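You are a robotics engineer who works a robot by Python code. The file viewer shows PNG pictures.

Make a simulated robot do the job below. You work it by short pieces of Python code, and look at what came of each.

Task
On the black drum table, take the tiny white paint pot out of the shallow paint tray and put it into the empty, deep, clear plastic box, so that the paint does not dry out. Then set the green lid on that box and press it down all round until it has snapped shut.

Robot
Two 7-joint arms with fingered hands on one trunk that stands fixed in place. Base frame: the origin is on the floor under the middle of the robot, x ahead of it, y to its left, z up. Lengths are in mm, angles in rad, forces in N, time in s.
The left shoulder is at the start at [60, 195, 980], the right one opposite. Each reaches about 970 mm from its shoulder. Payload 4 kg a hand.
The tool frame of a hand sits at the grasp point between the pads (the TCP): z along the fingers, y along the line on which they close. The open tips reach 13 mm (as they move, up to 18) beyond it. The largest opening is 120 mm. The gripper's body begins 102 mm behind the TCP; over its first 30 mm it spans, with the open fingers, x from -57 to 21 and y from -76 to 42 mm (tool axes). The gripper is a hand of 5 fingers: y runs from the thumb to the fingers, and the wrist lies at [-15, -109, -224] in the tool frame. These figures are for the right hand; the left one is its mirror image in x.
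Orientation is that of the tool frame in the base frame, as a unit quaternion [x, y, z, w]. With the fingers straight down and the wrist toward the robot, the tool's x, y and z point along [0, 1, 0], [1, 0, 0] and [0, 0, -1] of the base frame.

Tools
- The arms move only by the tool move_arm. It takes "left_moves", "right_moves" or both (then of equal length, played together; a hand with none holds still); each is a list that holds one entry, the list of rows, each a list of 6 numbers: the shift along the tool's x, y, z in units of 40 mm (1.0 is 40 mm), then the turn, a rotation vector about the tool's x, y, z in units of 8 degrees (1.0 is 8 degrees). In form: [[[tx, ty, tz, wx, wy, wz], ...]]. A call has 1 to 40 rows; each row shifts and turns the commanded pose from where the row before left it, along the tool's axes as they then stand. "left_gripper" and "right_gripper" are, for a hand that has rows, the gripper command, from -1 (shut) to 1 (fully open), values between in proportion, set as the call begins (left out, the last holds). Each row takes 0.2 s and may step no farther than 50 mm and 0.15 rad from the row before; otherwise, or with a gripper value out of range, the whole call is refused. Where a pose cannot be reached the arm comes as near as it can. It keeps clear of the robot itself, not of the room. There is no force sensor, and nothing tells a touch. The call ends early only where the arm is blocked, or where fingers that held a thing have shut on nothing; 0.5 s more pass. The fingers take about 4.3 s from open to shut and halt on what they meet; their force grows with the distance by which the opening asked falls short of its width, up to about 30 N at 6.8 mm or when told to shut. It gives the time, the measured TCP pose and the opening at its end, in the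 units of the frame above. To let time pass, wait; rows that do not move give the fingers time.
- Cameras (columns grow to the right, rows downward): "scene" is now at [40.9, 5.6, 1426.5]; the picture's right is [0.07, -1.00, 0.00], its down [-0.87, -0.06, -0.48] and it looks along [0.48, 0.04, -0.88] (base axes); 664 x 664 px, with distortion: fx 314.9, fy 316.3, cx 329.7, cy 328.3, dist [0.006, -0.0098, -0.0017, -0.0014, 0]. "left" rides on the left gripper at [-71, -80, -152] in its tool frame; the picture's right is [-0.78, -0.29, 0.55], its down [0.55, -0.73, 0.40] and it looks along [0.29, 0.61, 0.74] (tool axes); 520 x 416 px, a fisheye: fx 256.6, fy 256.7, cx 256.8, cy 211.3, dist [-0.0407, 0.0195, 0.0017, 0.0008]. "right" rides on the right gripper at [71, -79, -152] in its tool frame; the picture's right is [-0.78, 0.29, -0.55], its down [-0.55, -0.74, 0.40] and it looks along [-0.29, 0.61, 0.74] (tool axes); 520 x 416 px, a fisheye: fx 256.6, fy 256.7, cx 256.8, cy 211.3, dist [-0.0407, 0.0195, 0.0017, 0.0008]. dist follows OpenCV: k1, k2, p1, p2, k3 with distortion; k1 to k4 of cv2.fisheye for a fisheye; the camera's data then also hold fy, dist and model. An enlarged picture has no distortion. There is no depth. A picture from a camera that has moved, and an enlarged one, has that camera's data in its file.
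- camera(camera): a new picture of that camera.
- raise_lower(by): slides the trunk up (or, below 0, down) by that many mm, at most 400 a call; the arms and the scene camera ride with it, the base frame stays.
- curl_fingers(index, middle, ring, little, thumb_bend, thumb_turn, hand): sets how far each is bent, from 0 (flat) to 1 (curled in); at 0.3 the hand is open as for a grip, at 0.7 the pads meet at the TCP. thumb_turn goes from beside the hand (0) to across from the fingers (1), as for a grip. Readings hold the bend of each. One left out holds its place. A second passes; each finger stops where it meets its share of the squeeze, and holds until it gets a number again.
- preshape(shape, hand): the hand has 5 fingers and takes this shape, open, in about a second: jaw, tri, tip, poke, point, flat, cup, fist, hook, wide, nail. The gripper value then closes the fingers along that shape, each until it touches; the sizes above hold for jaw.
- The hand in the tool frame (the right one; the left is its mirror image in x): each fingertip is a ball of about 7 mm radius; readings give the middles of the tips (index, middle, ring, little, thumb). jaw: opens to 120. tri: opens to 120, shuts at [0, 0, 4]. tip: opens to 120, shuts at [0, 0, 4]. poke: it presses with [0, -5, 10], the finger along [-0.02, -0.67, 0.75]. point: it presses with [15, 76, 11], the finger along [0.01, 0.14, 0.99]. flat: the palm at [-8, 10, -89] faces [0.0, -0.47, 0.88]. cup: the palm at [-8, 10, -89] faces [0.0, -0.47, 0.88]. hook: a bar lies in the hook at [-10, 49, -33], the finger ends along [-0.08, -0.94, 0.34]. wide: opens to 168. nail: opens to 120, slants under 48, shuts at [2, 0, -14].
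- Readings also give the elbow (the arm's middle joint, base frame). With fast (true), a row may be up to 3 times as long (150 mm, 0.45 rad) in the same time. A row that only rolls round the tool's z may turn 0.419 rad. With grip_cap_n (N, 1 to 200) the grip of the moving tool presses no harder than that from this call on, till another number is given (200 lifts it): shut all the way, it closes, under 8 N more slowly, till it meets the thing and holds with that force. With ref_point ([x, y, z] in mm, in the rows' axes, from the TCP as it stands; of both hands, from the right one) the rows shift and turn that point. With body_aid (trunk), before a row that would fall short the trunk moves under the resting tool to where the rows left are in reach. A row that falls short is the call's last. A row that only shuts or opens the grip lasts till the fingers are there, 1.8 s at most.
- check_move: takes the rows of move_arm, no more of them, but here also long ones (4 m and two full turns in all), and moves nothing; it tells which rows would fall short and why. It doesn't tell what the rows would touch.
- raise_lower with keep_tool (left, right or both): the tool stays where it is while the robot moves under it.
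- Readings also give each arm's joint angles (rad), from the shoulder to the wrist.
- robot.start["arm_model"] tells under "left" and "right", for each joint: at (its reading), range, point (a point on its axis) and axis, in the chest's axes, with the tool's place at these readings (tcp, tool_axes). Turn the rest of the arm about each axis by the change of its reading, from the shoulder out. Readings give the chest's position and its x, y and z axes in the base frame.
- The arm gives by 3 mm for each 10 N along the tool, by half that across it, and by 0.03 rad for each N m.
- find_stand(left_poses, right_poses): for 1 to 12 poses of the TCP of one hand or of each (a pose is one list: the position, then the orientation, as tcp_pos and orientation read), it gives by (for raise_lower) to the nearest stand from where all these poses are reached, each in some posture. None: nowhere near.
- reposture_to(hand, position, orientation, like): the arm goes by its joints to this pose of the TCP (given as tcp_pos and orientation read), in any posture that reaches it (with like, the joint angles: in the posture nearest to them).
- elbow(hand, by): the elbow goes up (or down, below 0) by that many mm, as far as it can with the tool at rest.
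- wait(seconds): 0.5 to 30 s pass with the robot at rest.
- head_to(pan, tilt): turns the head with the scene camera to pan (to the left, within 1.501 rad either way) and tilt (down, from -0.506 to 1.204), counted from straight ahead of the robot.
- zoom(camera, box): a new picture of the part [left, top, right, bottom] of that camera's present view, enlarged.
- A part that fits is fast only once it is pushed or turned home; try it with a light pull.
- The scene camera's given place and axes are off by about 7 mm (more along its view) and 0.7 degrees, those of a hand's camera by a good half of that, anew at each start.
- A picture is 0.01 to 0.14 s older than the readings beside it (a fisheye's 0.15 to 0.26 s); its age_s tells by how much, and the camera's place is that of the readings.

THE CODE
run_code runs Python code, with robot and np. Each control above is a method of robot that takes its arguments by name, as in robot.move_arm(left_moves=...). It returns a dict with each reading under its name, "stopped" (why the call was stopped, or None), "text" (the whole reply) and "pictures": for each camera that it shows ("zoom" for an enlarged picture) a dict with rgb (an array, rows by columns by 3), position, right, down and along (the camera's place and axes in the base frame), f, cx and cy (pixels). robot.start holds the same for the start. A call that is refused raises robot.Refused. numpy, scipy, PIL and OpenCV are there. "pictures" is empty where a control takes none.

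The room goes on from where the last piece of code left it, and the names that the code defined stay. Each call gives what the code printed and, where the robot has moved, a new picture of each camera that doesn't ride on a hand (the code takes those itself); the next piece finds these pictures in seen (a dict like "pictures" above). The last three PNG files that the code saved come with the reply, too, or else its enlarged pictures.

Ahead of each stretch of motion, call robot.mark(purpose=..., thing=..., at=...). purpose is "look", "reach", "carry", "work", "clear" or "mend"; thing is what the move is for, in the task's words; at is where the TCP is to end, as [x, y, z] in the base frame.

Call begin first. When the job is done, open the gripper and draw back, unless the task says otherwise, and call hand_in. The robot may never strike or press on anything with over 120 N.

Request:
begin()

```text
The code runs in /workdir/runs/start0.
time_s: 0.0
left_tcp_pos: [520.1, 487.5, 806.7]
left_orientation: [0.707, 0.707, -0.001, -0.001]
left_opening: 119.6
left_shape: jaw
left_bend: [0.3, 0.3, 0.3, 0.3, 0.3, 0.97]
left_fingertips: [[-6.2, 67.5, 4.8], [11.2, 67.1, 4.7], [28.1, 68.2, 0.1], [42.8, 68.5, -17.9], [0.0, -66.5, 2.0]]
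left_joint angles: [0.576, 0.267, 0.072, 1.897, 0.152, 0.26, -0.764]
left_elbow: [167.5, 372.0, 1266.5]
right_tcp_pos: [439.8, -351.8, 774.6]
right_orientation: [0.707, 0.708, 0.0, 0.0]
right_opening: 119.7
right_shape: jaw
right_bend: [0.3, 0.3, 0.3, 0.3, 0.3, 0.97]
right_fingertips: [[6.0, 66.7, 4.4], [-11.0, 66.7, 5.3], [-27.8, 68.2, -0.1], [-42.9, 69.6, -18.3], [-0.5, -66.3, 2.0]]
right_joint angles: [0.024, 0.126, -0.326, 2.344, 0.478, -0.047, -0.937]
right_elbow: [139.0, -325.4, 1301.6]
trunk travel left (down, up): [-402.0, 188.0]
chest position: [0.8, 1.1, 980.9]
chest axes: [[1.0, 0.0, -0.0014], [0.0, 1.0, -0.0003], [0.0014, 0.0003, 1.0]]
head pan, tilt: [0.073, 1.068]
at 0 s; pictures: scene
```

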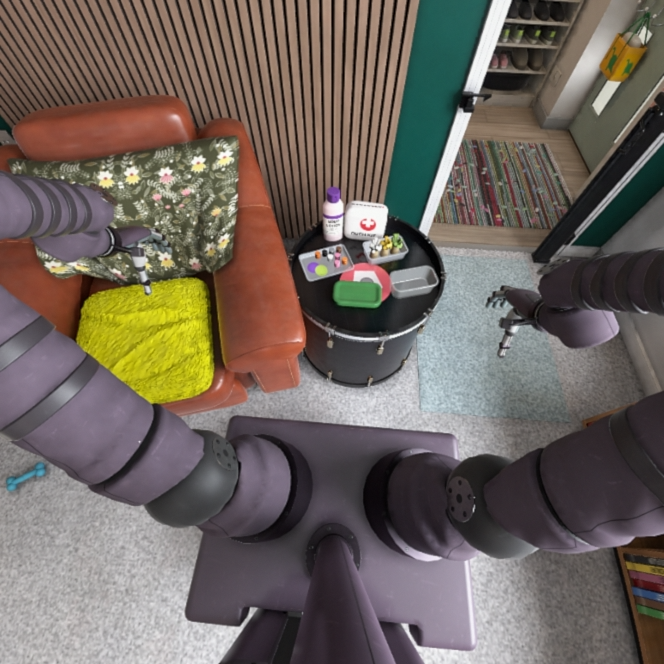

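```python
from PIL import Image
r=robot.zoom(camera="scene", box=[285,180,450,345])
z0=r['pictures']['zoom']
print(r['text'])
print({k:v for k,v in z0.items() if k!='rgb'}, z0['rgb'].shape)
Image.fromarray(z0['rgb']).save('z0.png')
r=robot.zoom(camera="scene", box=[295,225,365,295])
z1=r['pictures']['zoom']
Image.fromarray(z1['rgb']).save('z1.png')
r=robot.zoom(camera="scene", box=[328,220,443,335])
z2=r['pictures']['zoom']
Image.fromarray(z2['rgb']).save('z2.png')
print(robot.start.keys())
print(robot.start['arm_model'])
```

```text
4.02 times; it has an f, cx and cy of its own
{'position': array([  40.9,    5.6, 1426.5]), 'right': array([ 7.360e-02, -9.973e-01,  2.000e-04]), 'down': array([-0.8748, -0.0647, -0.4802]), 'along': array([ 0.4789,  0.0352, -0.8772]), 'f': 1266.5, 'cx': 179.4, 'cy': 594.3, 'age_s': 0.018} (664, 664, 3)
dict_keys(['stopped', 'text', 'time_s', 'left_tcp_pos', 'left_orientation', 'left_opening', 'left_shape', 'left_bend', 'left_fingertips', 'left_joint angles', 'left_elbow', 'right_tcp_pos', 'right_orientation', 'right_opening', 'right_shape', 'right_bend', 'right_fingertips', 'right_joint angles', 'right_elbow', 'trunk travel left (down, up)', 'chest position', 'chest axes', 'head pan, tilt', 'pictures', 'arm_model'])
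{'left': {'at': [0.57526, 0.26651, 0.07069, 1.89787, 0.15167, 0.26005, -0.76463], 'range': [[-2.25147, 2.25147], [-1.46608, 2.05949], [-2.56563, 2.56563], [0.03491, 2.56563], [-2.86234, 2.86234], [-2.00713, 2.00713], [-3.00197, 3.00197]], 'point': [[58.9, 137.4, -155.7], [58.7, 194.3, 0.4], [81.9, 243.5, 91.1], [168.0, 371.2, 287.3], [268.8, 412.2, 238.4], [408.8, 502.0, 52.9], [451.0, 502.0, -2.9]], 'axis': [[-0.0013, 0.3426, 0.9395], [-0.5437, 0.7882, -0.2882], [-0.2198, -0.4651, -0.8575], [-0.4851, 0.8147, -0.3176], [-0.7309, -0.1784, 0.6588], [-0.5521, 0.722, -0.417], [-0.6031, -0.0005, 0.7977]], 'slides': [False, False, False, False, False, False, False], 'tcp': [517.7, 487.1, -170.6], 'tool_axes': [[0.0001, 1.0, 0.0007], [1.0, -0.0001, 0.0016], [0.0016, 0.0007, -1.0]]}, 'right': {'at': [0.02391, 0.12531, -0.32655, 2.34398, 0.47805, -0.04695, -0.93724], 'range': [[-2.25147, 2.25147], [-1.46608, 2.05949], [-2.56563, 2.56563], [0.03491, 2.56563], [-2.86234, 2.86234], [-2.00713, 2.00713], [-3.00197, 3.00197]], 'point': [[58.9, -137.9, -155.8], [58.7, -194.9, 0.3], [71.7, -231.2, 98.7], [137.4, -326.5, 319.7], [230.9, -338.9, 246.8], [328.9, -368.1, 19.6], [371.2, -368.1, -36.2]], 'axis': [[0.0013, 0.3432, -0.9393], [0.0235, 0.939, 0.3431], [0.1237, -0.3433, 0.9311], [0.3405, 0.896, 0.2851], [0.5807, 0.0381, -0.8132], [0.6425, 0.5919, 0.4866], [0.6035, 0.0003, -0.7974]], 'slides': [False, False, False, False, False, False, False], 'tcp': [438.0, -353.0, -203.8], 'tool_axes': [[-0.0001, 1.0, 0.0003], [1.0, 0.0001, 0.0022], [0.0022, 0.0003, -1.0]]}}
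at 0 s; pictures: z0.png, z1.png, z2.png
```

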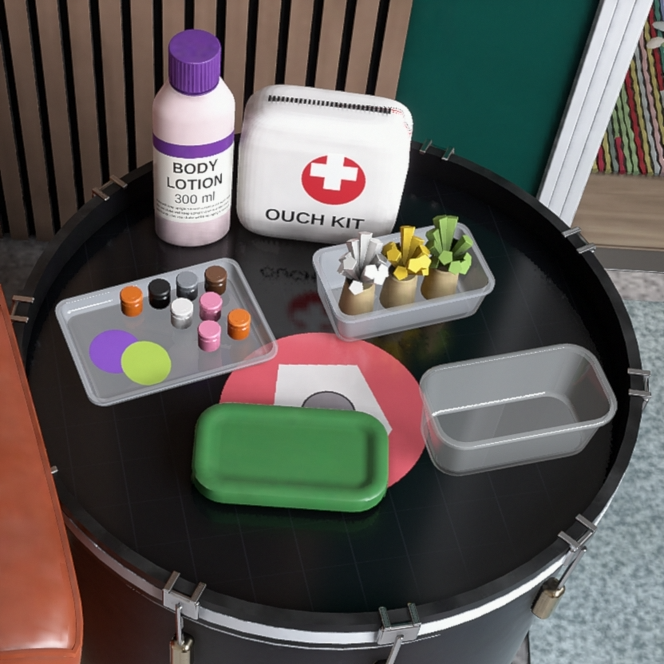

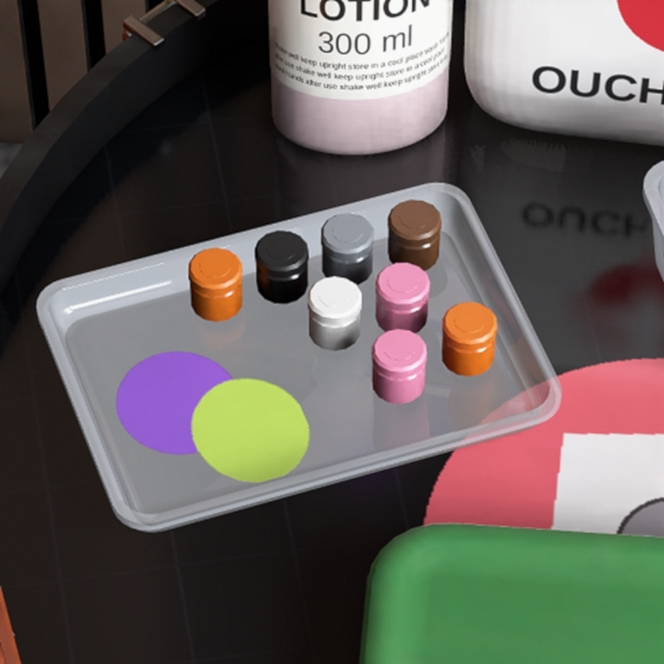

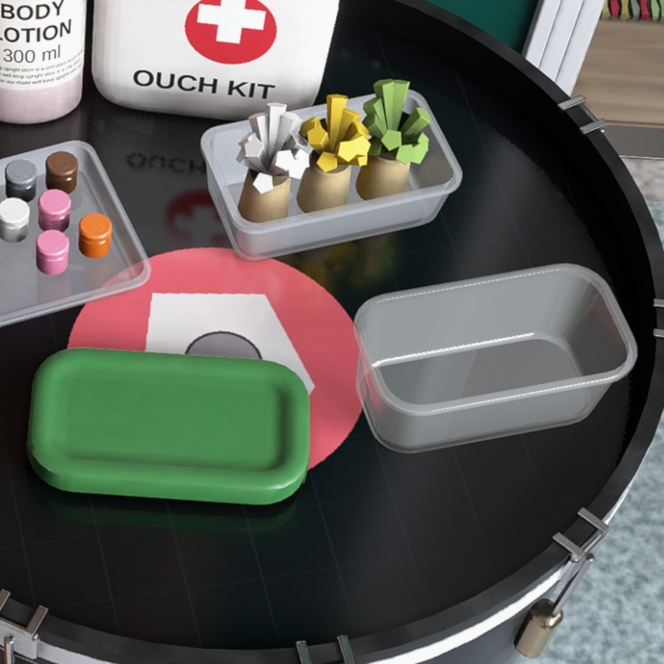

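```python
pl=robot.camera(camera="left")['pictures']['left']
pr=robot.camera(camera="right")['pictures']['right']
for n,p in (('pl',pl),('pr',pr)):
    print({k:v for k,v in p.items() if k!='rgb'})
    Image.fromarray(p['rgb']).resize((1040,832),Image.LANCZOS).save(n+'.png')
print({k:v for k,v in robot.start['pictures']['scene'].items() if k!='rgb'})
```

```text
{'position': array([440.6, 416.8, 959.9]), 'right': array([-0.2926, -0.7842, -0.5472]), 'down': array([-0.734 ,  0.5509, -0.397 ]), 'along': array([ 0.6128,  0.2855, -0.7368]), 'f': 256.6, 'cx': 256.8, 'cy': 211.3, 'fy': 256.7, 'dist': array([-0.0407,  0.0195,  0.0017,  0.0008]), 'model': 'fisheye', 'age_s': 0.203}
{'position': array([ 361.7, -282.1,  928.4]), 'right': array([ 0.2903, -0.7851,  0.547 ]), 'down': array([-0.7355, -0.5488, -0.3973]), 'along': array([ 0.6121, -0.287 , -0.7368]), 'f': 256.6, 'cx': 256.8, 'cy': 211.3, 'fy': 256.7, 'dist': array([-0.0407,  0.0195,  0.0017,  0.0008]), 'model': 'fisheye', 'age_s': 0.17}
{'position': array([  40.9,    5.6, 1426.5]), 'right': array([ 7.360e-02, -9.973e-01,  2.000e-04]), 'down': array([-0.8748, -0.0647, -0.4802]), 'along': array([ 0.4789,  0.0352, -0.8772]), 'f': 314.9, 'cx': 329.7, 'cy': 328.3, 'fy': 316.3, 'dist': array([ 0.006 , -0.0098, -0.0017, -0.0014,  0.    ]), 'model': 'radial', 'age_s': 0.018}
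at 0 s; pictures: pl.png, pr.png
```

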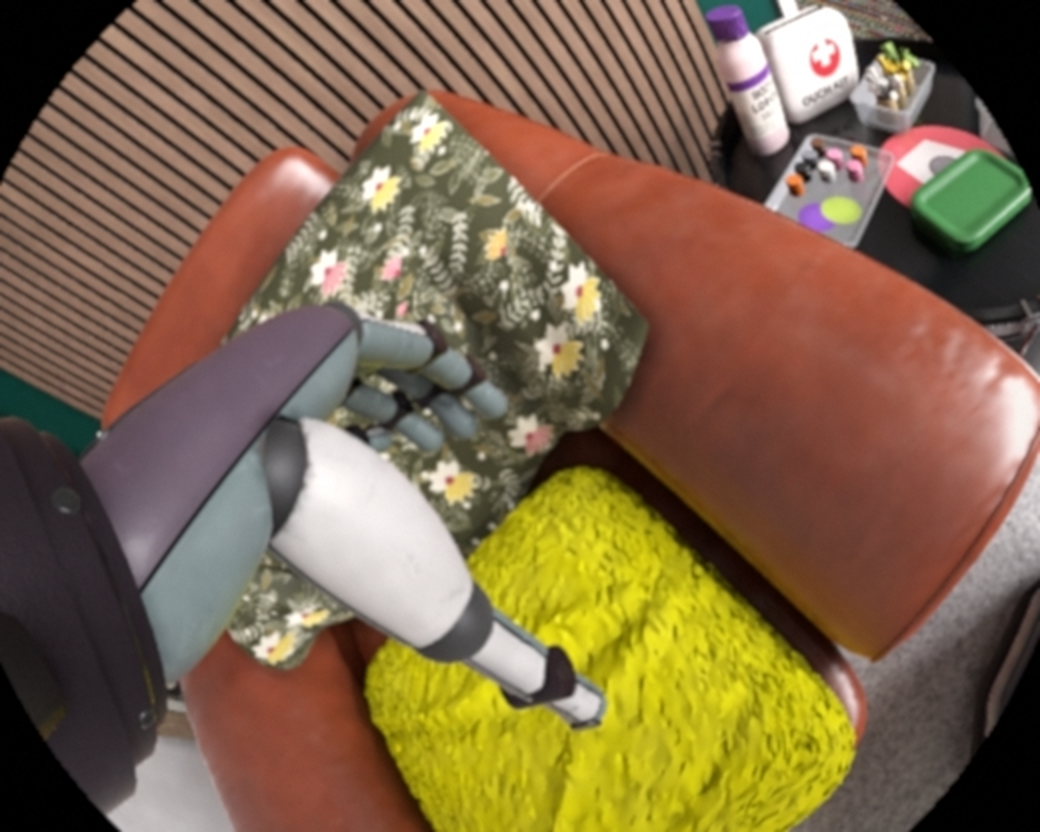

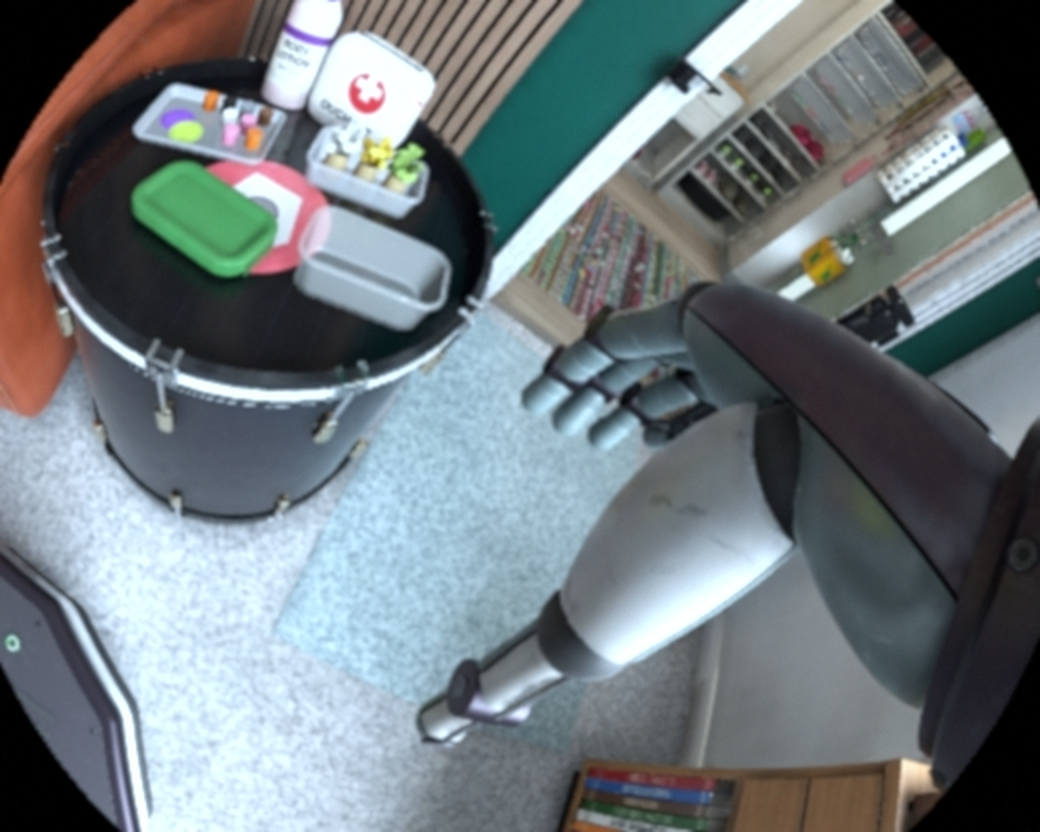

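```python
def Z(cam,box,name):
    p=robot.zoom(camera=cam, box=box)['pictures']['zoom']
    Image.fromarray(p['rgb']).save(name+'.png')
    print(name,p['rgb'].shape,{k:v for k,v in p.items() if k!='rgb'})
    return p
zl=Z('left',[375,55,455,135],'zl')
zr=Z('right',[62,25,152,115],'zr')
zr2=Z('right',[60,30,240,210],'zr2')
```

```text
zl (520, 520, 3) {'position': array([440.6, 416.8, 959.9]), 'right': array([-0.2926, -0.7842, -0.5472]), 'down': array([-0.734 ,  0.5509, -0.397 ]), 'along': array([ 0.6128,  0.2855, -0.7368]), 'f': 733.1, 'cx': -381.5, 'cy': 738.1, 'age_s': 0.203}
zr (520, 520, 3) {'position': array([ 361.7, -282.1,  928.4]), 'right': array([ 0.2903, -0.7851,  0.547 ]), 'down': array([-0.7355, -0.5488, -0.3973]), 'along': array([ 0.6121, -0.287 , -0.7368]), 'f': 609.1, 'cx': 801.5, 'cy': 772.4, 'age_s': 0.17}
zr2 (520, 520, 3) {'position': array([ 361.7, -282.1,  928.4]), 'right': array([ 0.2903, -0.7851,  0.547 ]), 'down': array([-0.7355, -0.5488, -0.3973]), 'along': array([ 0.6121, -0.287 , -0.7368]), 'f': 415.8, 'cx': 547.1, 'cy': 512.9, 'age_s': 0.17}
at 0 s; pictures: zl.png, zr.png, zr2.png
```

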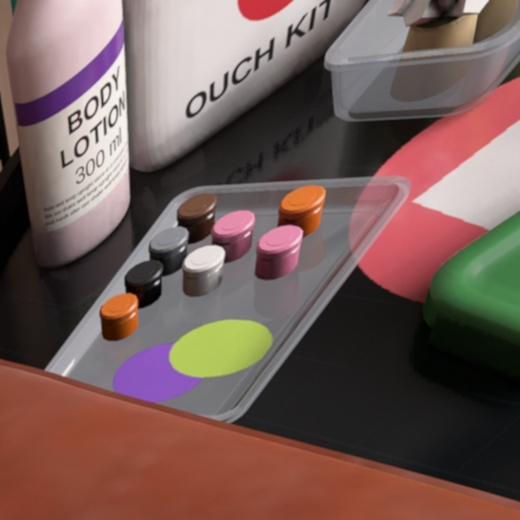

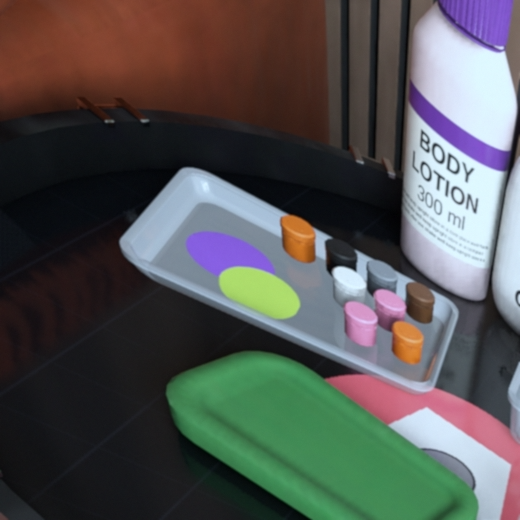

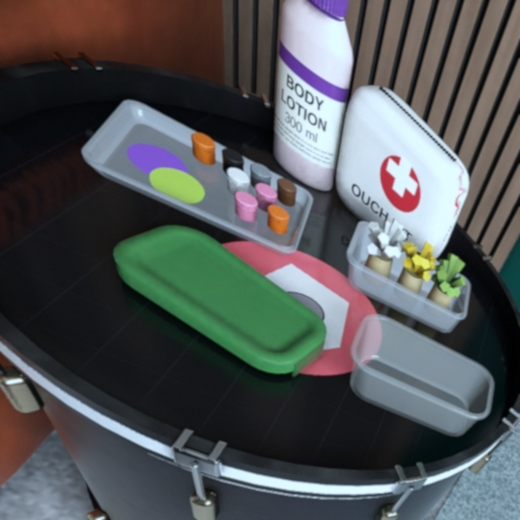

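```python
def ray(p,u,v):
    d=p['along']+p['right']*(u-p['cx'])/p['f']+p['down']*(v-p['cy'])/p.get('fy',p['f'])
    return np.array(p['position'],float), d/np.linalg.norm(d)
def proj(p,X):
    d=np.array(X,float)-p['position']
    z=d@p['along']
    return np.stack([p['cx']+p['f']*(d@p['right'])/z, p['cy']+p.get('fy',p['f'])*(d@p['down'])/z],-1)
def tri(obs):
    A=np.zeros((3,3));b=np.zeros(3);rs=[]
    for p,u,v in obs:
        o,d=ray(p,u,v);M=np.eye(3)-np.outer(d,d);A+=M;b+=M@o;rs.append((o,M))
    X=np.linalg.solve(A,b)
    return X,[round(float(np.linalg.norm(M@(X-o))),1) for o,M in rs]
def onz(p,u,v,z):
    o,d=ray(p,u,v);return o+d*(z-o[2])/d[2]
np.set_printoptions(precision=1,suppress=True)
F={'white':[(334,297),(204,259),(348,277)],
'orangeL':[(215,267),(119,305),(298,226)],
'black':[(281,251),(144,272),(341,249)],
'grey':[(347,232),(168,238),(382,270)],
'brown':[(414,219),(197,204),(420,292)],
'pinkB':[(402,284),(234,223),(390,300)],
'pinkF':[(399,350),(280,239),(361,313)],
'orangeR':[(470,322),(303,198),(408,333)],
'lime':[(250,430),(221,348),(259,292)],
'purple':[(175,403),(163,372),(230,255)]}
for k,v in F.items():
    print(k,*tri([(z1,*v[0]),(zl,*v[1]),(zr,*v[2])]), tri([(zl,*v[1]),(zr,*v[2])]))
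```

```text
white [847.1  75.  522.6] [13.9, 7.9, 7.9] (array([849.6,  83.2, 525. ]), [0.4, 0.4])
orangeL [858.4 123.2 523.1] [13.7, 8.0, 7.4] (array([860.9, 131.3, 525.4]), [0.2, 0.2])
black [869.6  97.7 522.7] [13.9, 8.0, 7.6] (array([872.2, 105.7, 525.1]), [0.2, 0.2])
grey [881.6  72.2 522.8] [14.1, 8.1, 7.7] (array([884.4,  80.3, 525.2]), [0.1, 0.1])
brown [890.8  45.6 522.7] [14.0, 8.0, 7.6] (array([893.7,  53.6, 525.1]), [0.1, 0.1])
pinkB [857.   48.1 522.3] [13.9, 7.8, 7.8] (array([859.9,  56. , 524.8]), [0.4, 0.4])
pinkF [823.2  47.  521.7] [13.5, 7.6, 7.8] (array([825.8,  55. , 524.2]), [0.2, 0.2])
orangeR [839.5  20.  521.7] [13.5, 7.5, 7.8] (array([842.2,  27.9, 524.1]), [0.0, 0.0])
lime [794.9 103.9 501.4] [13.4, 7.7, 7.6] (array([797.1, 111.9, 503.9]), [0.1, 0.1])
purple [805.  134.  503.3] [13.1, 7.4, 7.5] (array([807.5, 141.6, 505.9]), [0.6, 0.6])
at 0 s; pictures: none, as the robot has not moved
```

```python
zsb=Z('scene',[383,252,445,314],'zsb')
zsl=Z('scene',[326,263,388,325],'zsl')
zrb=Z('right',[140,88,235,183],'zrb')
```

```text
zsb (664, 664, 3) {'position': array([  40.9,    5.6, 1426.5]), 'right': array([ 0.1, -1. ,  0. ]), 'down': array([-0.9, -0.1, -0.5]), 'along': array([ 0.5,  0. , -0.9]), 'f': 3366.1, 'cx': -569.8, 'cy': 812.7, 'age_s': 0.018}
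zsl (664, 664, 3) {'position': array([  40.9,    5.6, 1426.5]), 'right': array([ 0.1, -1. ,  0. ]), 'down': array([-0.9, -0.1, -0.5]), 'along': array([ 0.5,  0. , -0.9]), 'f': 3370.8, 'cx': 39.3, 'cy': 696.9, 'age_s': 0.018}
zrb (520, 520, 3) {'position': array([ 361.7, -282.1,  928.4]), 'right': array([ 0.3, -0.8,  0.5]), 'down': array([-0.7, -0.5, -0.4]), 'along': array([ 0.6, -0.3, -0.7]), 'f': 1115.8, 'cx': 612.4, 'cy': 643.5, 'age_s': 0.17}
at 0 s; pictures: zsb.png, zsl.png, zrb.png
```

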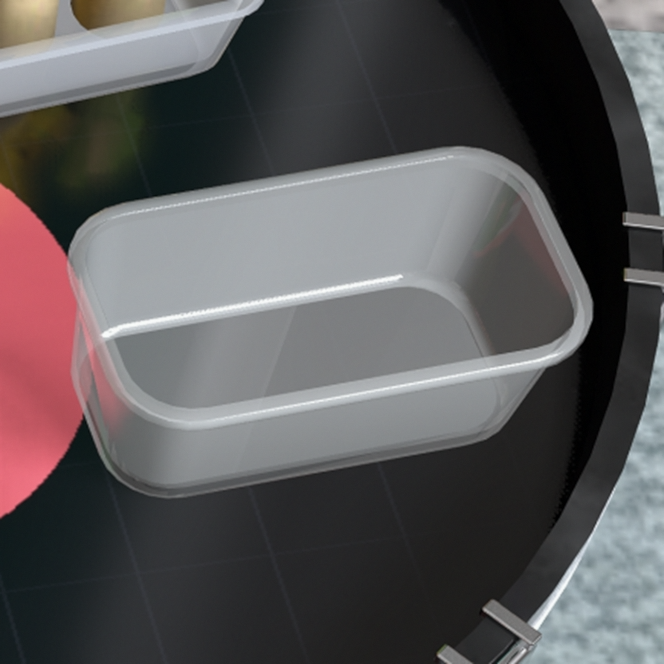

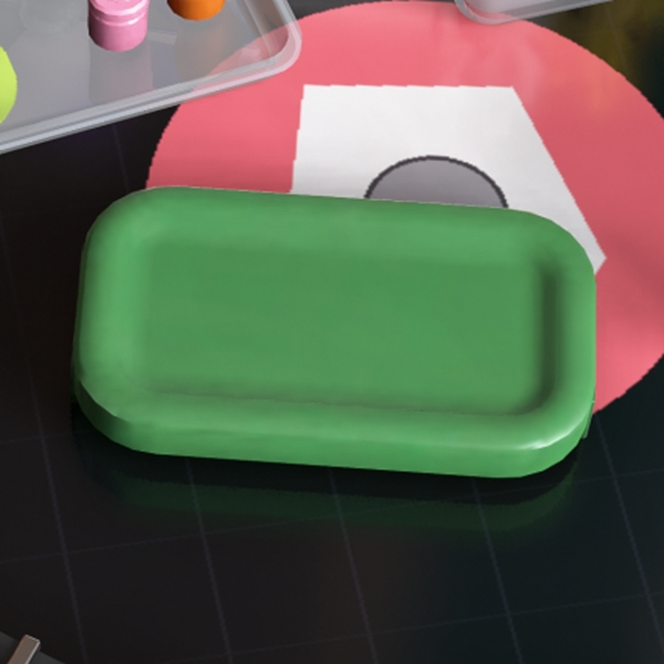

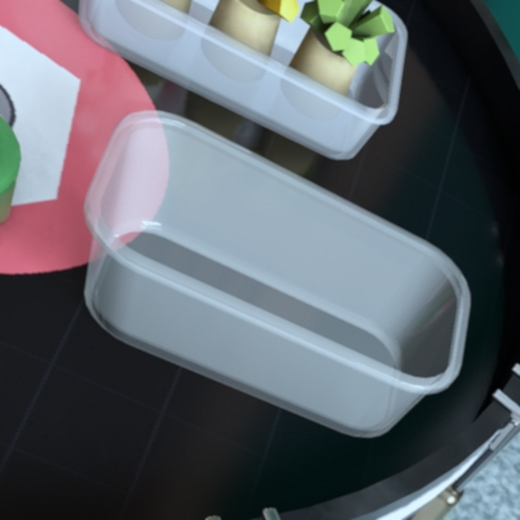

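```python
zrl=Z('right',[58,62,150,154],'zrl')
zll=Z('left',[440,58,520,138],'zll')
zsh=Z('scene',[475,270,575,370],'zsh')
```

```text
zrl (520, 520, 3) {'position': array([ 361.7, -282.1,  928.4]), 'right': array([ 0.3, -0.8,  0.5]), 'down': array([-0.7, -0.5, -0.4]), 'along': array([ 0.6, -0.3, -0.7]), 'f': 687.1, 'cx': 832.2, 'cy': 656.2, 'age_s': 0.17}
zll (520, 520, 3) {'position': array([440.6, 416.8, 959.9]), 'right': array([-0.3, -0.8, -0.5]), 'down': array([-0.7,  0.6, -0.4]), 'along': array([ 0.6,  0.3, -0.7]), 'f': 292.9, 'cx': -108.3, 'cy': 627.9, 'age_s': 0.203}
zsh (664, 664, 3) {'position': array([  40.9,    5.6, 1426.5]), 'right': array([ 0.1, -1. ,  0. ]), 'down': array([-0.9, -0.1, -0.5]), 'along': array([ 0.5,  0. , -0.9]), 'f': 2073.5, 'cx': -957.5, 'cy': 384.3, 'age_s': 0.018}
at 0 s; pictures: zrl.png, zll.png, zsh.png
```

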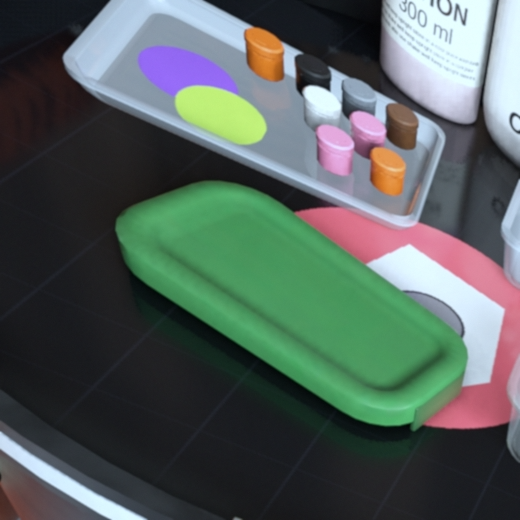

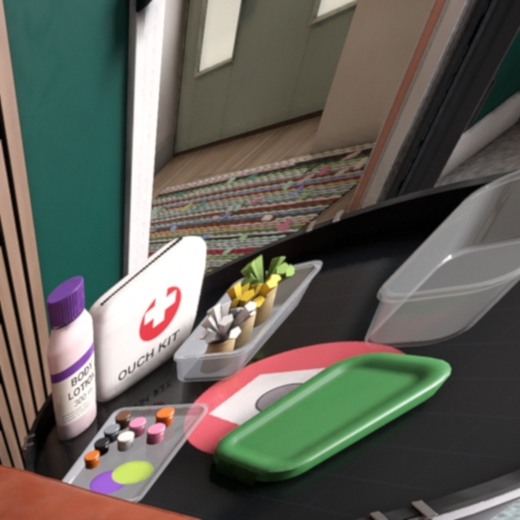

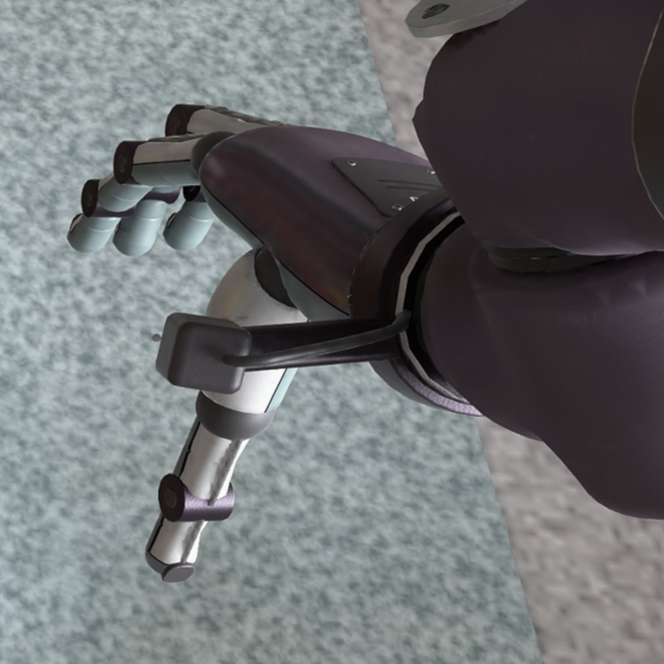

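```python
from scipy.spatial.transform import Rotation as Rot
import cv2
np.set_printoptions(precision=2,suppress=True)
S=robot.start
def tips(s,h):
    R=Rot.from_quat(s[h+'_orientation']).as_matrix()
    return np.array(s[h+'_tcp_pos'])+np.array(s[h+'_fingertips'])@R.T
def Zq(cam,box):
    return robot.zoom(camera=cam, box=[int(round(b)) for b in box])['pictures']['zoom']
def sphere_outline(p,X,r):
    d=X-p['position'];L=np.linalg.norm(d);d/=L
    a=np.cross(d,[0,0,1.]);a/=np.linalg.norm(a);b=np.cross(d,a)
    t=np.linspace(0,2*np.pi,40)
    return X+r*(np.outer(np.cos(t),a)+np.outer(np.sin(t),b))
def draw(p,curves,name,sc=1.5,col=(255,0,0)):
    im=cv2.resize(p['rgb'],None,fx=sc,fy=sc,interpolation=cv2.INTER_CUBIC)
    for c in curves:
        uv=(proj(p,c)+0.5)*sc-0.5
        cv2.polylines(im,[np.round(uv*16).astype(np.int32)],False,col,1,cv2.LINE_AA,4)
    Image.fromarray(im).save(name+'.png');return im
zshl=Zq('scene',[105,215,195,305])
zrf=Zq('right',[245,160,325,240]); zlf=Zq('left',[190,160,270,240])
zrt=Zq('right',[185,320,265,400]); zlt=Zq('left',[250,315,330,395])
a=draw(zsh,[sphere_outline(zsh,X,7) for X in tips(S,'right')],'a',1)
b=draw(zshl,[sphere_outline(zshl,X,7) for X in tips(S,'left')],'b',1)
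ims=[draw(p,[sphere_outline(p,X,7) for X in tips(S,h)],'c',1) for p,h in((zrf,'right'),(zlf,'left'),(zrt,'right'),(zlt,'left'))]
Image.fromarray(np.hstack([a,b])).save('a.png')
Image.fromarray(np.vstack([np.hstack(ims[:2]),np.hstack(ims[2:])])).save('c.png')
import os;os.remove('b.png')
print(S['left_tcp_pos'],S['left_orientation'],S['right_orientation'])
```

```text
[520.1, 487.5, 806.7] [0.707, 0.707, -0.001, -0.001] [0.707, 0.708, 0.0, 0.0]
at 0 s; pictures: a.png, c.png
```

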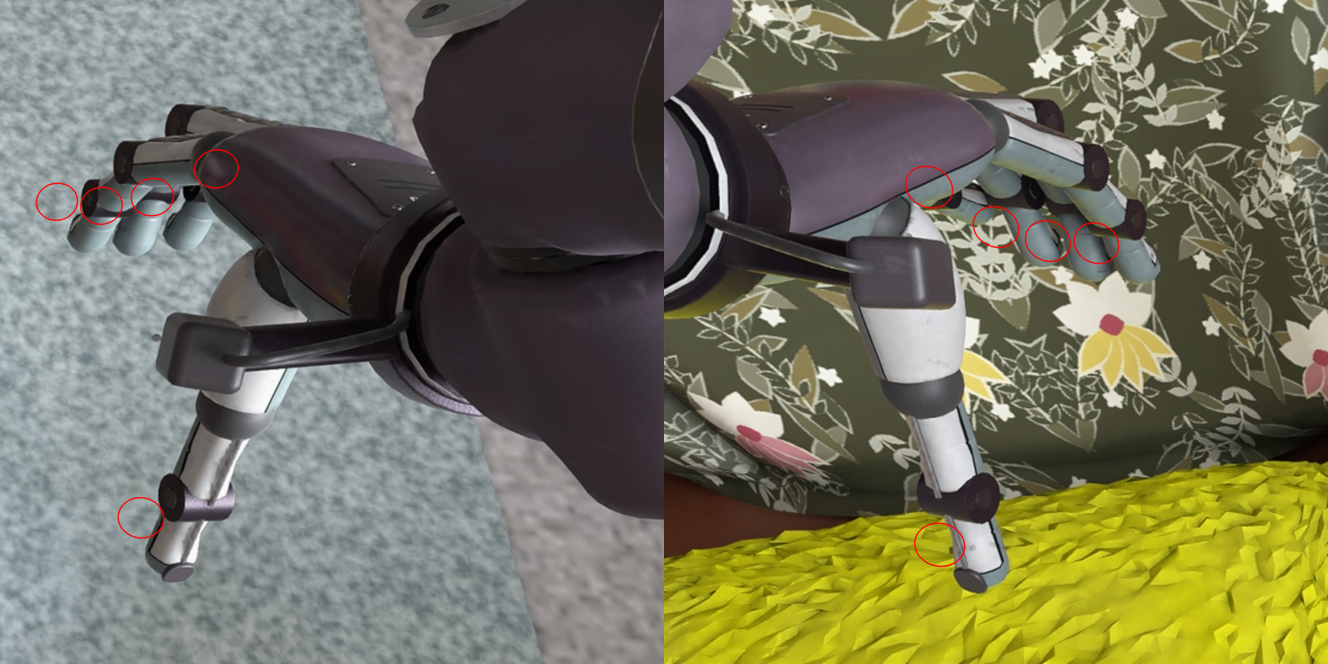

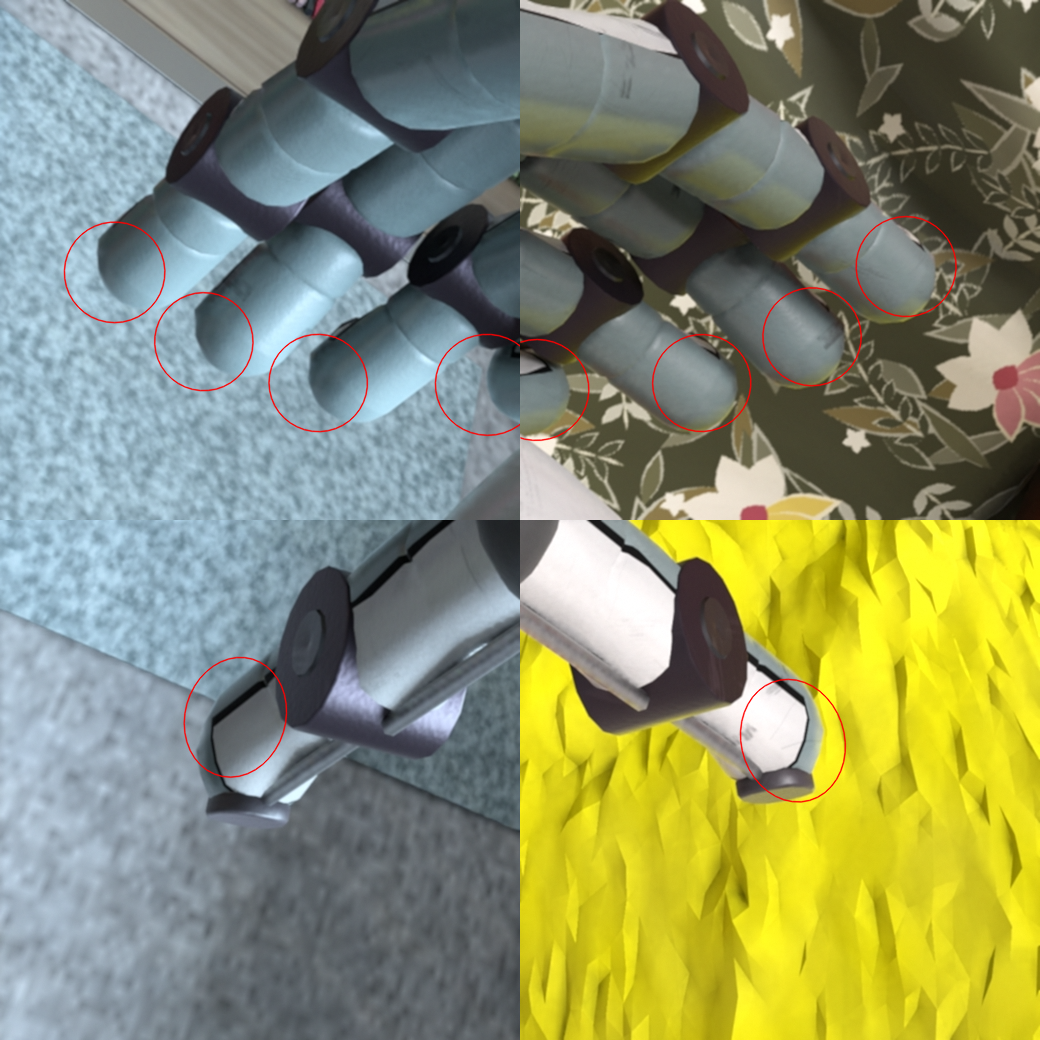

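```python
from scipy.optimize import least_squares
for p in (z0,z1,z2,zsb,zsl,zsh,zshl): p['cam']='scene'
for p in (zl,zll,zlf,zlt): p['cam']='left'
for p in (zr,zr2,zrb,zrl,zrf,zrt): p['cam']='right'
CAL={c:np.zeros(6) for c in('scene','left','right')}
def cor(p,cal=None):
    c=(cal or CAL)[p['cam']]
    R=np.stack([p['right'],p['down'],p['along']],1)
    R2=R@Rot.from_rotvec(np.radians(c[3:])).as_matrix()
    q=dict(p);q['position']=p['position']+R@c[:3];q['right'],q['down'],q['along']=R2.T
    return q
OBS={k:[(z1,*v[0]),(zl,*v[1]),(zr,*v[2])] for k,v in F.items() if k!='purple'}
OBS['pentA']=[(zsl,304,85),(zrl,411,244),(zl,412,203)]
OBS['pentB']=[(zsl,513,87),(zrl,504,309),(zrb,80,78)]
OBS['pentC']=[(zsl,606,258),(zrl,490,382),(zrb,57,199)]
tr,tl=tips(S,'right'),tips(S,'left')
KN=[(zsh,88,233,tr[0],1),(zsh,134,236,tr[1],1),(zsh,184,230,tr[2],1),(zsh,172,553,tr[4],2),
(zshl,472,261,tl[0],1),(zshl,425,259,tl[1],1),(zshl,375,243,tl[2],1),(zshl,316,564,tl[4],2),
(zrf,146,264,tr[0],1),(zrf,243,329,tr[1],1),(zrf,357,375,tr[2],1),(zrt,250,220,tr[4],2),
(zlf,367,276,tl[0],1),(zlf,276,340,tl[1],1),(zlf,170,383,tl[2],1),(zlt,253,213,tl[4],2)]
def perp(p,u,v,X):
    o,d=ray(p,u,v);w=X-o;e=w-d*(w@d)
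    return e,np.linalg.norm(w)
def BA(verbose=True):
    global PTS
    keys=list(OBS);cams=list(CAL)
    x0=np.concatenate([CAL[c] for c in cams]+[tri([(cor(p),u,v) for p,u,v in OBS[k]])[0] for k in keys])
    def f(x):
        cal={c:x[6*i:6*i+6] for i,c in enumerate(cams)};cache={}
        def C(p):
            if id(p) not in cache: cache[id(p)]=cor(p,cal)
            return cache[id(p)]
        r=[cal['scene']/np.array([5,5,8,.5,.5,.5]),cal['left']/np.array([2.5,2.5,4,.3,.3,.3]),cal['right']/np.array([2.5,2.5,4,.3,.3,.3])]
        for i,k in enumerate(keys):
            X=x[18+3*i:21+3*i]
            for p,u,v in OBS[k]:
                e,L=perp(C(p),u,v,X);r.append(e/(0.4+L*0.0006))
        for p,u,v,X,s in KN:
            e,L=perp(C(p),u,v,X);r.append(e/(1.3*s))
        return np.concatenate(r)
    s=least_squares(f,x0);x=s.x
    for i,c in enumerate(cams): CAL[c]=x[6*i:6*i+6]
    cov=np.linalg.inv(s.jac.T@s.jac);sd=np.sqrt(np.diag(cov))
    PTS={k:x[18+3*i:21+3*i] for i,k in enumerate(keys)}
    if verbose:
        print(CAL,s.cost)
        for i,k in enumerate(keys): print(k,PTS[k],sd[18+3*i:21+3*i],[round(float(np.linalg.norm(perp(cor(p),u,v,PTS[k])[0])),1) for p,u,v in OBS[k]])
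        print([round(float(np.linalg.norm(perp(cor(p),u,v,X)[0])),1) for p,u,v,X,s in KN])
BA()
```

```text
{'scene': array([-1.89, -5.57, -0.07,  0.23, -0.58, -0.5 ]), 'left': array([ 1.59, -0.66, -1.46, -0.  ,  0.17, -0.04]), 'right': array([-3.88,  0.85,  4.83, -0.02, -0.05,  0.36])} 9.221790886081765
white [847.71  79.74 525.7 ] [3.72 1.12 3.88] [0.6, 0.3, 0.2]
orangeL [859.34 127.76 525.85] [3.79 1.17 3.91] [0.2, 0.2, 0.1]
black [870.41 102.36 525.6 ] [3.87 1.15 3.94] [0.1, 0.0, 0.0]
grey [882.29  77.01 525.8 ] [3.97 1.14 3.97] [0.0, 0.2, 0.3]
brown [891.39  50.53 525.82] [4.05 1.14 4.  ] [0.2, 0.5, 0.5]
pinkB [857.59  52.91 525.53] [3.8  1.12 3.91] [0.3, 0.1, 0.1]
pinkF [823.68  51.79 525.12] [3.57 1.1  3.83] [0.1, 0.1, 0.1]
orangeR [839.84  24.89 525.15] [3.71 1.1  3.89] [0.3, 0.4, 0.5]
lime [795.55 108.4  504.78] [3.41 1.14 3.9 ] [0.5, 0.1, 0.1]
pentA [808.45 -15.15 500.19] [3.61 1.09 4.03] [0.2, 0.8, 0.7]
pentB [811.75 -87.66 502.03] [4.14 1.33 4.42] [0.0, 0.4, 0.4]
pentC [ 741.73 -120.55  501.13] [3.69 1.26 4.38] [0.2, 0.2, 0.2]
[0.3, 0.4, 0.6, 0.3, 0.4, 0.3, 0.4, 1.2, 0.2, 1.3, 0.7, 1.8, 0.8, 0.1, 0.6, 0.4]
at 0 s; pictures: none, as the robot has not moved
```

```python
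def rrect(cx,cy,z,th,L,W,r,n=12):
    pts=[]
    for i,(sx,sy) in enumerate([(1,1),(-1,1),(-1,-1),(1,-1)]):
        t=np.linspace(i*np.pi/2,(i+1)*np.pi/2,n)
        pts.append(np.stack([sx*(L/2-r)+r*np.cos(t),sy*(W/2-r)+r*np.sin(t)],1))
    P=np.vstack(pts+[pts[0][:1]]);c,s=np.cos(np.radians(th)),np.sin(np.radians(th))
    return np.stack([cx+c*P[:,0]-s*P[:,1],cy+s*P[:,0]+c*P[:,1],np.full(len(P),z)],1)
def sdf(X,cx,cy,th,L,W,r):
    c,s=np.cos(np.radians(th)),np.sin(np.radians(th))
    a=abs(c*(X[0]-cx)+s*(X[1]-cy))-(L/2-r);b=abs(-s*(X[0]-cx)+c*(X[1]-cy))-(W/2-r)
    return np.hypot(max(a,0),max(b,0))+min(max(a,b),0)-r
def fitrr(obs,x0):
    obs=[(cor(p),pts) for p,pts in obs]
    f=lambda x:[sdf(onz(p,u,v,x[2]),x[0],x[1],*x[3:]) for p,pts in obs for u,v in pts]
    s=least_squares(f,x0,loss='soft_l1');print(s.x,np.std(s.fun));return s.x
rimS=[(69,250),(80,225),(110,207),(280,176),(455,147),(500,155),(540,185),(570,245),(592,305),(585,340),(555,365),(380,396),(200,430),(150,422),(115,390),(88,320)]
rimR=[(84,215),(100,165),(125,120),(150,111),(180,117),(300,177),(425,240),(460,270),(470,310),(462,365),(440,392),(410,391),(260,325),(110,252)]
BX=fitrr([(zsb,rimS),(zrb,rimR)],[735,-180,560,103,165,90,20])
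lidS=[(76,300),(84,240),(110,205),(160,186),(340,197),(520,210),(570,235),(595,280),(595,370),(560,440),(520,452),(340,440),(160,428),(100,405),(75,360)]
lidR=[(116,225),(130,207),(205,182),(250,188),(350,255),(450,330),(467,358),(455,378),(415,407),(380,410),(250,335),(135,252)]
lidL=[(216,450),(225,433),(280,400),(335,367),(375,353),(440,357),(451,368),(425,392),(300,465),(275,471),(225,462)]
LD=fitrr([(zsl,lidS),(zrl,lidR),(zll,lidL)],[700,-20,520,88,170,95,25])
a=draw(cor(zsb),[rrect(*BX)],'a',1);b=draw(cor(zsl),[rrect(*LD)],'a',1)
Image.fromarray(np.hstack([a,b])).save('a.png')
ims=[draw(cor(zrb),[rrect(*BX)],'c',1),draw(cor(zrl),[rrect(*LD)],'c',1),draw(cor(zll),[rrect(*LD),rrect(*BX)],'c',1)]
Image.fromarray(np.hstack(ims)).save('c.png')
```

```text
[ 743.51 -220.02  558.72  107.06  162.46   92.15   26.23] 0.5931559740367214
[692.83 -29.01 524.95  88.79 170.53  95.84  30.62] 1.3510959921398438
at 0 s; pictures: a.png, c.png
```

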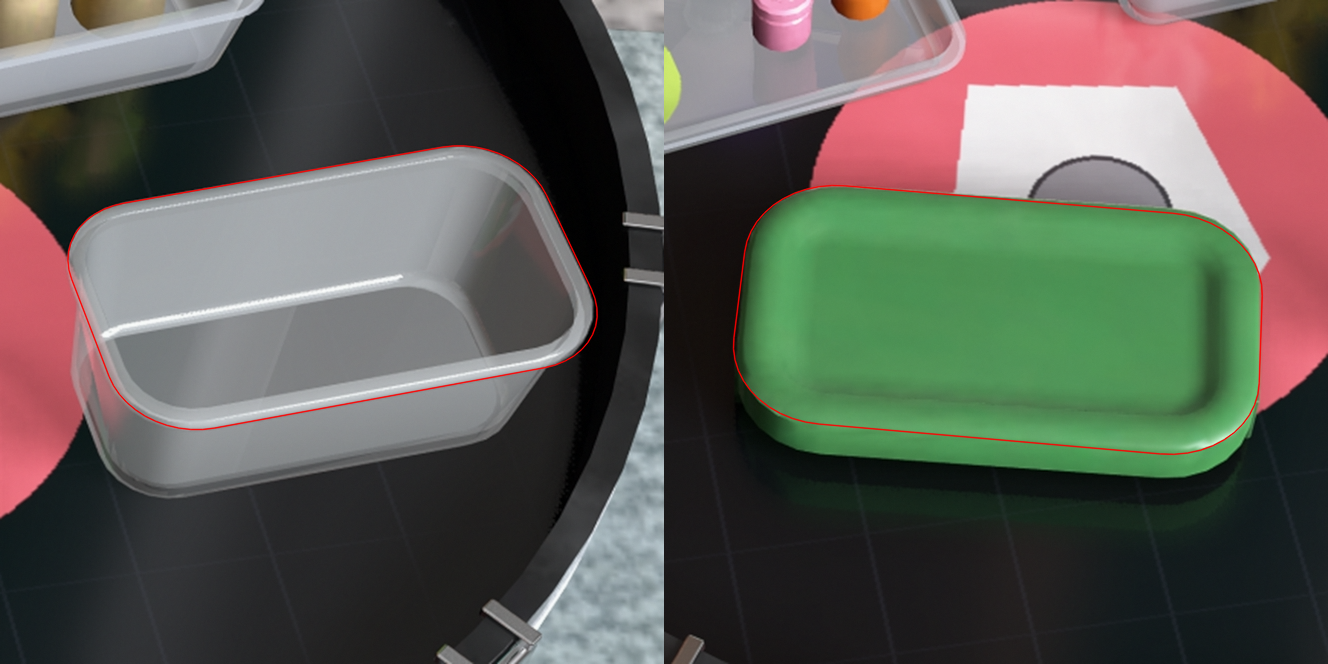

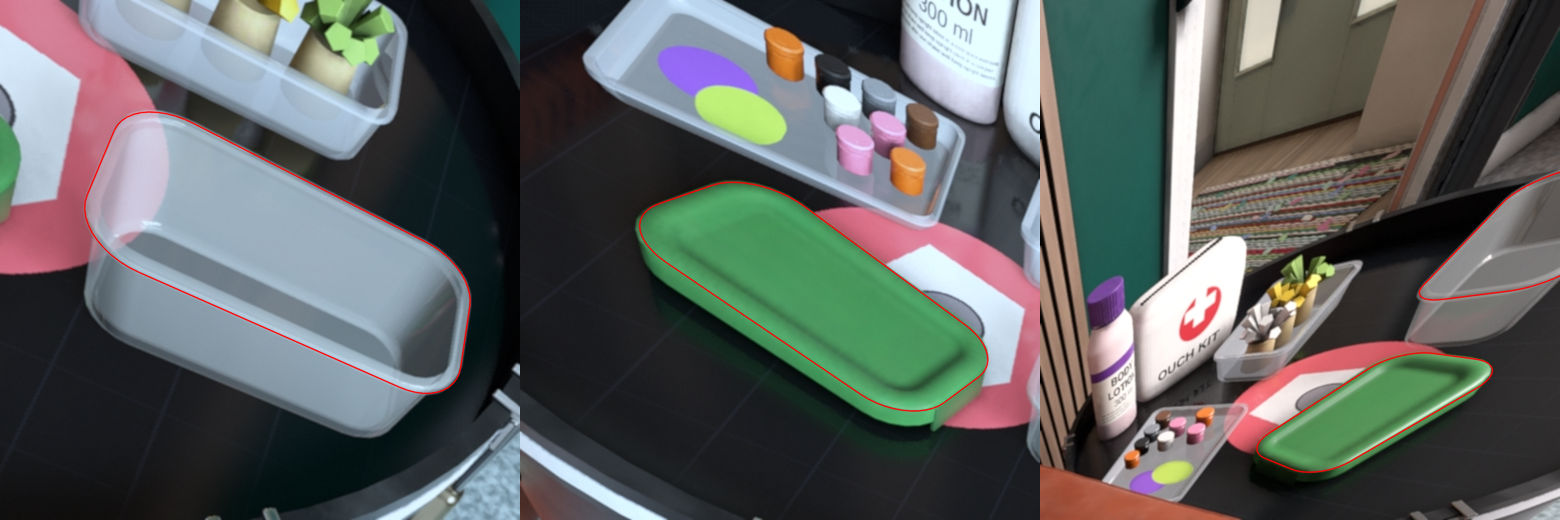

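```python
print('bottle top',tri([(cor(z0),195,47),(cor(zll),66,287)]))
print('bottle base front',onz(cor(z1),360,155,501),onz(cor(z1),273,110,505),onz(cor(z1),445,100,505))
print('kit base',onz(cor(z0),250,235,501),onz(cor(z0),390,245,501), 'kit top',tri([(cor(z0),270,99),(cor(zll),103,305)]))
print('pot dia',np.linalg.norm(onz(cor(z1),307.5,298,524)-onz(cor(z1),361.5,297,524)))
def Rt(yaw,pitch=0,roll=0):
    # yaw: heading of tool y; pitch>0 tips the fingers (tool z) toward +tool y
    R0=np.array([[0,1,0],[1,0,0],[0,0,-1.]]).T
    return Rot.from_euler('z',yaw,degrees=True).as_matrix()@R0@Rot.from_euler('x',-pitch,degrees=True).as_matrix()@Rot.from_euler('y',roll,degrees=True).as_matrix()
def pose(p,R): return [float(v) for v in p]+[float(v) for v in Rot.from_matrix(R).as_quat()]
print(Rt(0,10))
for nm,kw in [('L pot',dict(left_poses=[pose([848,80,520],Rt(-30))])),
 ('L pot+above',dict(left_poses=[pose([848,80,520],Rt(-30)),pose([848,80,600],Rt(-30))])),
 ('L box',dict(left_poses=[pose([743,-220,520],Rt(-73))])),
 ('L box2',dict(left_poses=[pose([738,-200,520],Rt(-73))])),
 ('L all',dict(left_poses=[pose([848,80,520],Rt(-30)),pose([848,80,600],Rt(-30)),pose([743,-220,520],Rt(-73)),pose([743,-220,620],Rt(-73))])),
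 ('R pot',dict(right_poses=[pose([848,80,520],Rt(-30))])),
 ('R lid',dict(right_poses=[pose([693,-29,520],Rt(0)),pose([743,-220,560],Rt(17)),pose([743,-220,620],Rt(17))])),]:
    print(nm,robot.find_stand(**kw)['text'])
```

```text
bottle top (array([967.54,  77.57, 714.85]), [0.3, 0.3])
bottle base front [948.3   77.01 501.  ] [966.84 115.28 505.  ] [978.48  43.53 505.  ]
kit base [968.18  21.41 501.  ] [ 966.13 -117.06  501.  ] kit top (array([989.38,  10.92, 646.33]), [1.0, 1.0])
pot dia 21.383063941277047
[[ 0.    0.98  0.17]
 [ 1.    0.    0.  ]
 [ 0.    0.17 -0.98]]
L pot by: None
L pot+above by: None
L box by: None
L box2 by: None
L all by: None
R pot by: None
R lid by: -100.0
at 0 s; pictures: scene
```

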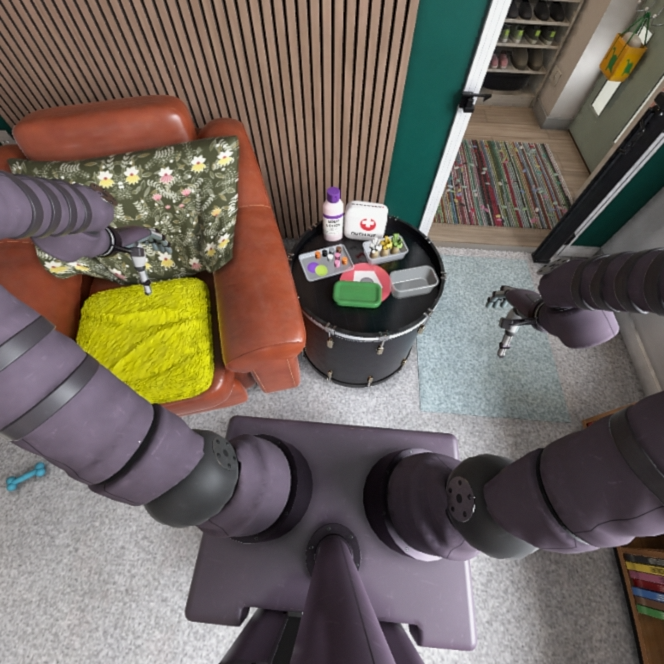

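```python
def lean(R,ang,head):
    # lean tool so fingers point outward toward heading
    ax=np.array([np.sin(np.radians(head)),-np.cos(np.radians(head)),0])
    return Rot.from_rotvec(ax*np.radians(ang)).as_matrix()@R
print(lean(Rt(0),10,0))
import time
t=time.time()
for a in (5,8,11,15,20,25):
    print(a,'Lpot pitch',robot.find_stand(left_poses=[pose([848,80,520],Rt(-30,a))])['text'],
     '| Lpot lean',robot.find_stand(left_poses=[pose([848,80,520],lean(Rt(-30),a,-5))])['text'],
     '| Lbox-73',robot.find_stand(left_poses=[pose([740,-210,520],lean(Rt(-73),a,-30))])['text'],
     '| Lbox-73 pitch',robot.find_stand(left_poses=[pose([740,-210,520],Rt(-73,a))])['text'],
     '| Lbox-30 pitch',robot.find_stand(left_poses=[pose([740,-210,520],Rt(-30,a))])['text'],
     '| Rpot',robot.find_stand(right_poses=[pose([848,80,520],lean(Rt(-30),a,20))])['text'])
print(time.time()-t)
```

```text
[[ 0.    0.98  0.17]
 [ 1.    0.    0.  ]
 [ 0.    0.17 -0.98]]
5 Lpot pitch by: None | Lpot lean by: -200.0 | Lbox-73 by: None | Lbox-73 pitch by: None | Lbox-30 pitch by: -200.0 | Rpot by: None
8 Lpot pitch by: -200.0 | Lpot lean by: -200.0 | Lbox-73 by: None | Lbox-73 pitch by: None | Lbox-30 pitch by: -200.0 | Rpot by: None
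11 Lpot pitch by: -200.0 | Lpot lean by: -200.0 | Lbox-73 by: -300.0 | Lbox-73 pitch by: None | Lbox-30 pitch by: -200.0 | Rpot by: None
15 Lpot pitch by: -200.0 | Lpot lean by: -200.0 | Lbox-73 by: -200.0 | Lbox-73 pitch by: None | Lbox-30 pitch by: -200.0 | Rpot by: None
20 Lpot pitch by: -200.0 | Lpot lean by: -200.0 | Lbox-73 by: -200.0 | Lbox-73 pitch by: -300.0 | Lbox-30 pitch by: -300.0 | Rpot by: -300.0
25 Lpot pitch by: -300.0 | Lpot lean by: -300.0 | Lbox-73 by: -200.0 | Lbox-73 pitch by: -300.0 | Lbox-30 pitch by: -300.0 | Rpot by: -300.0
2.8090031147003174
at 0 s; pictures: scene
```

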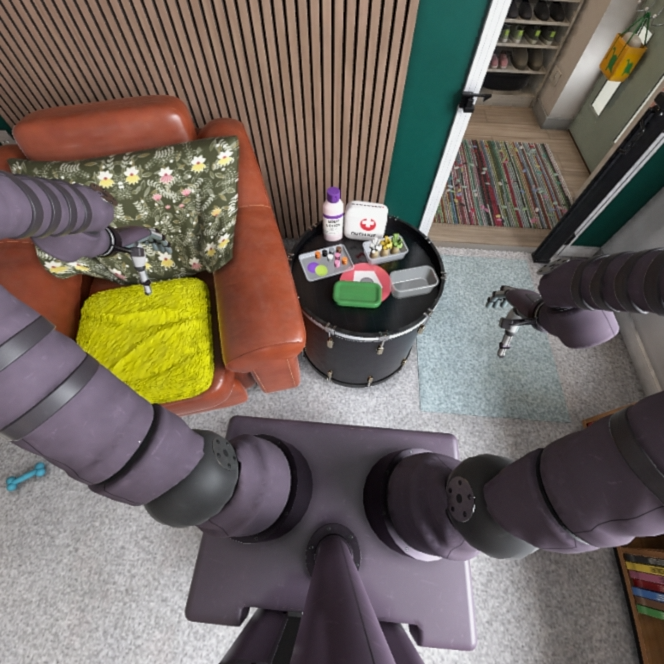

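```python
def Z(cam,box,name=None):
    p=Zq(cam,box);p['cam']=cam
    if name: Image.fromarray(p['rgb']).save(name+'.png')
    return p
za=Z('scene',[100,110,390,400],'za')
zb=Z('left',[240,50,400,210],'zb')
zc=Z('left',[350,170,520,340],'zc')
```

```text
at 0 s; pictures: za.png, zb.png, zc.png
```

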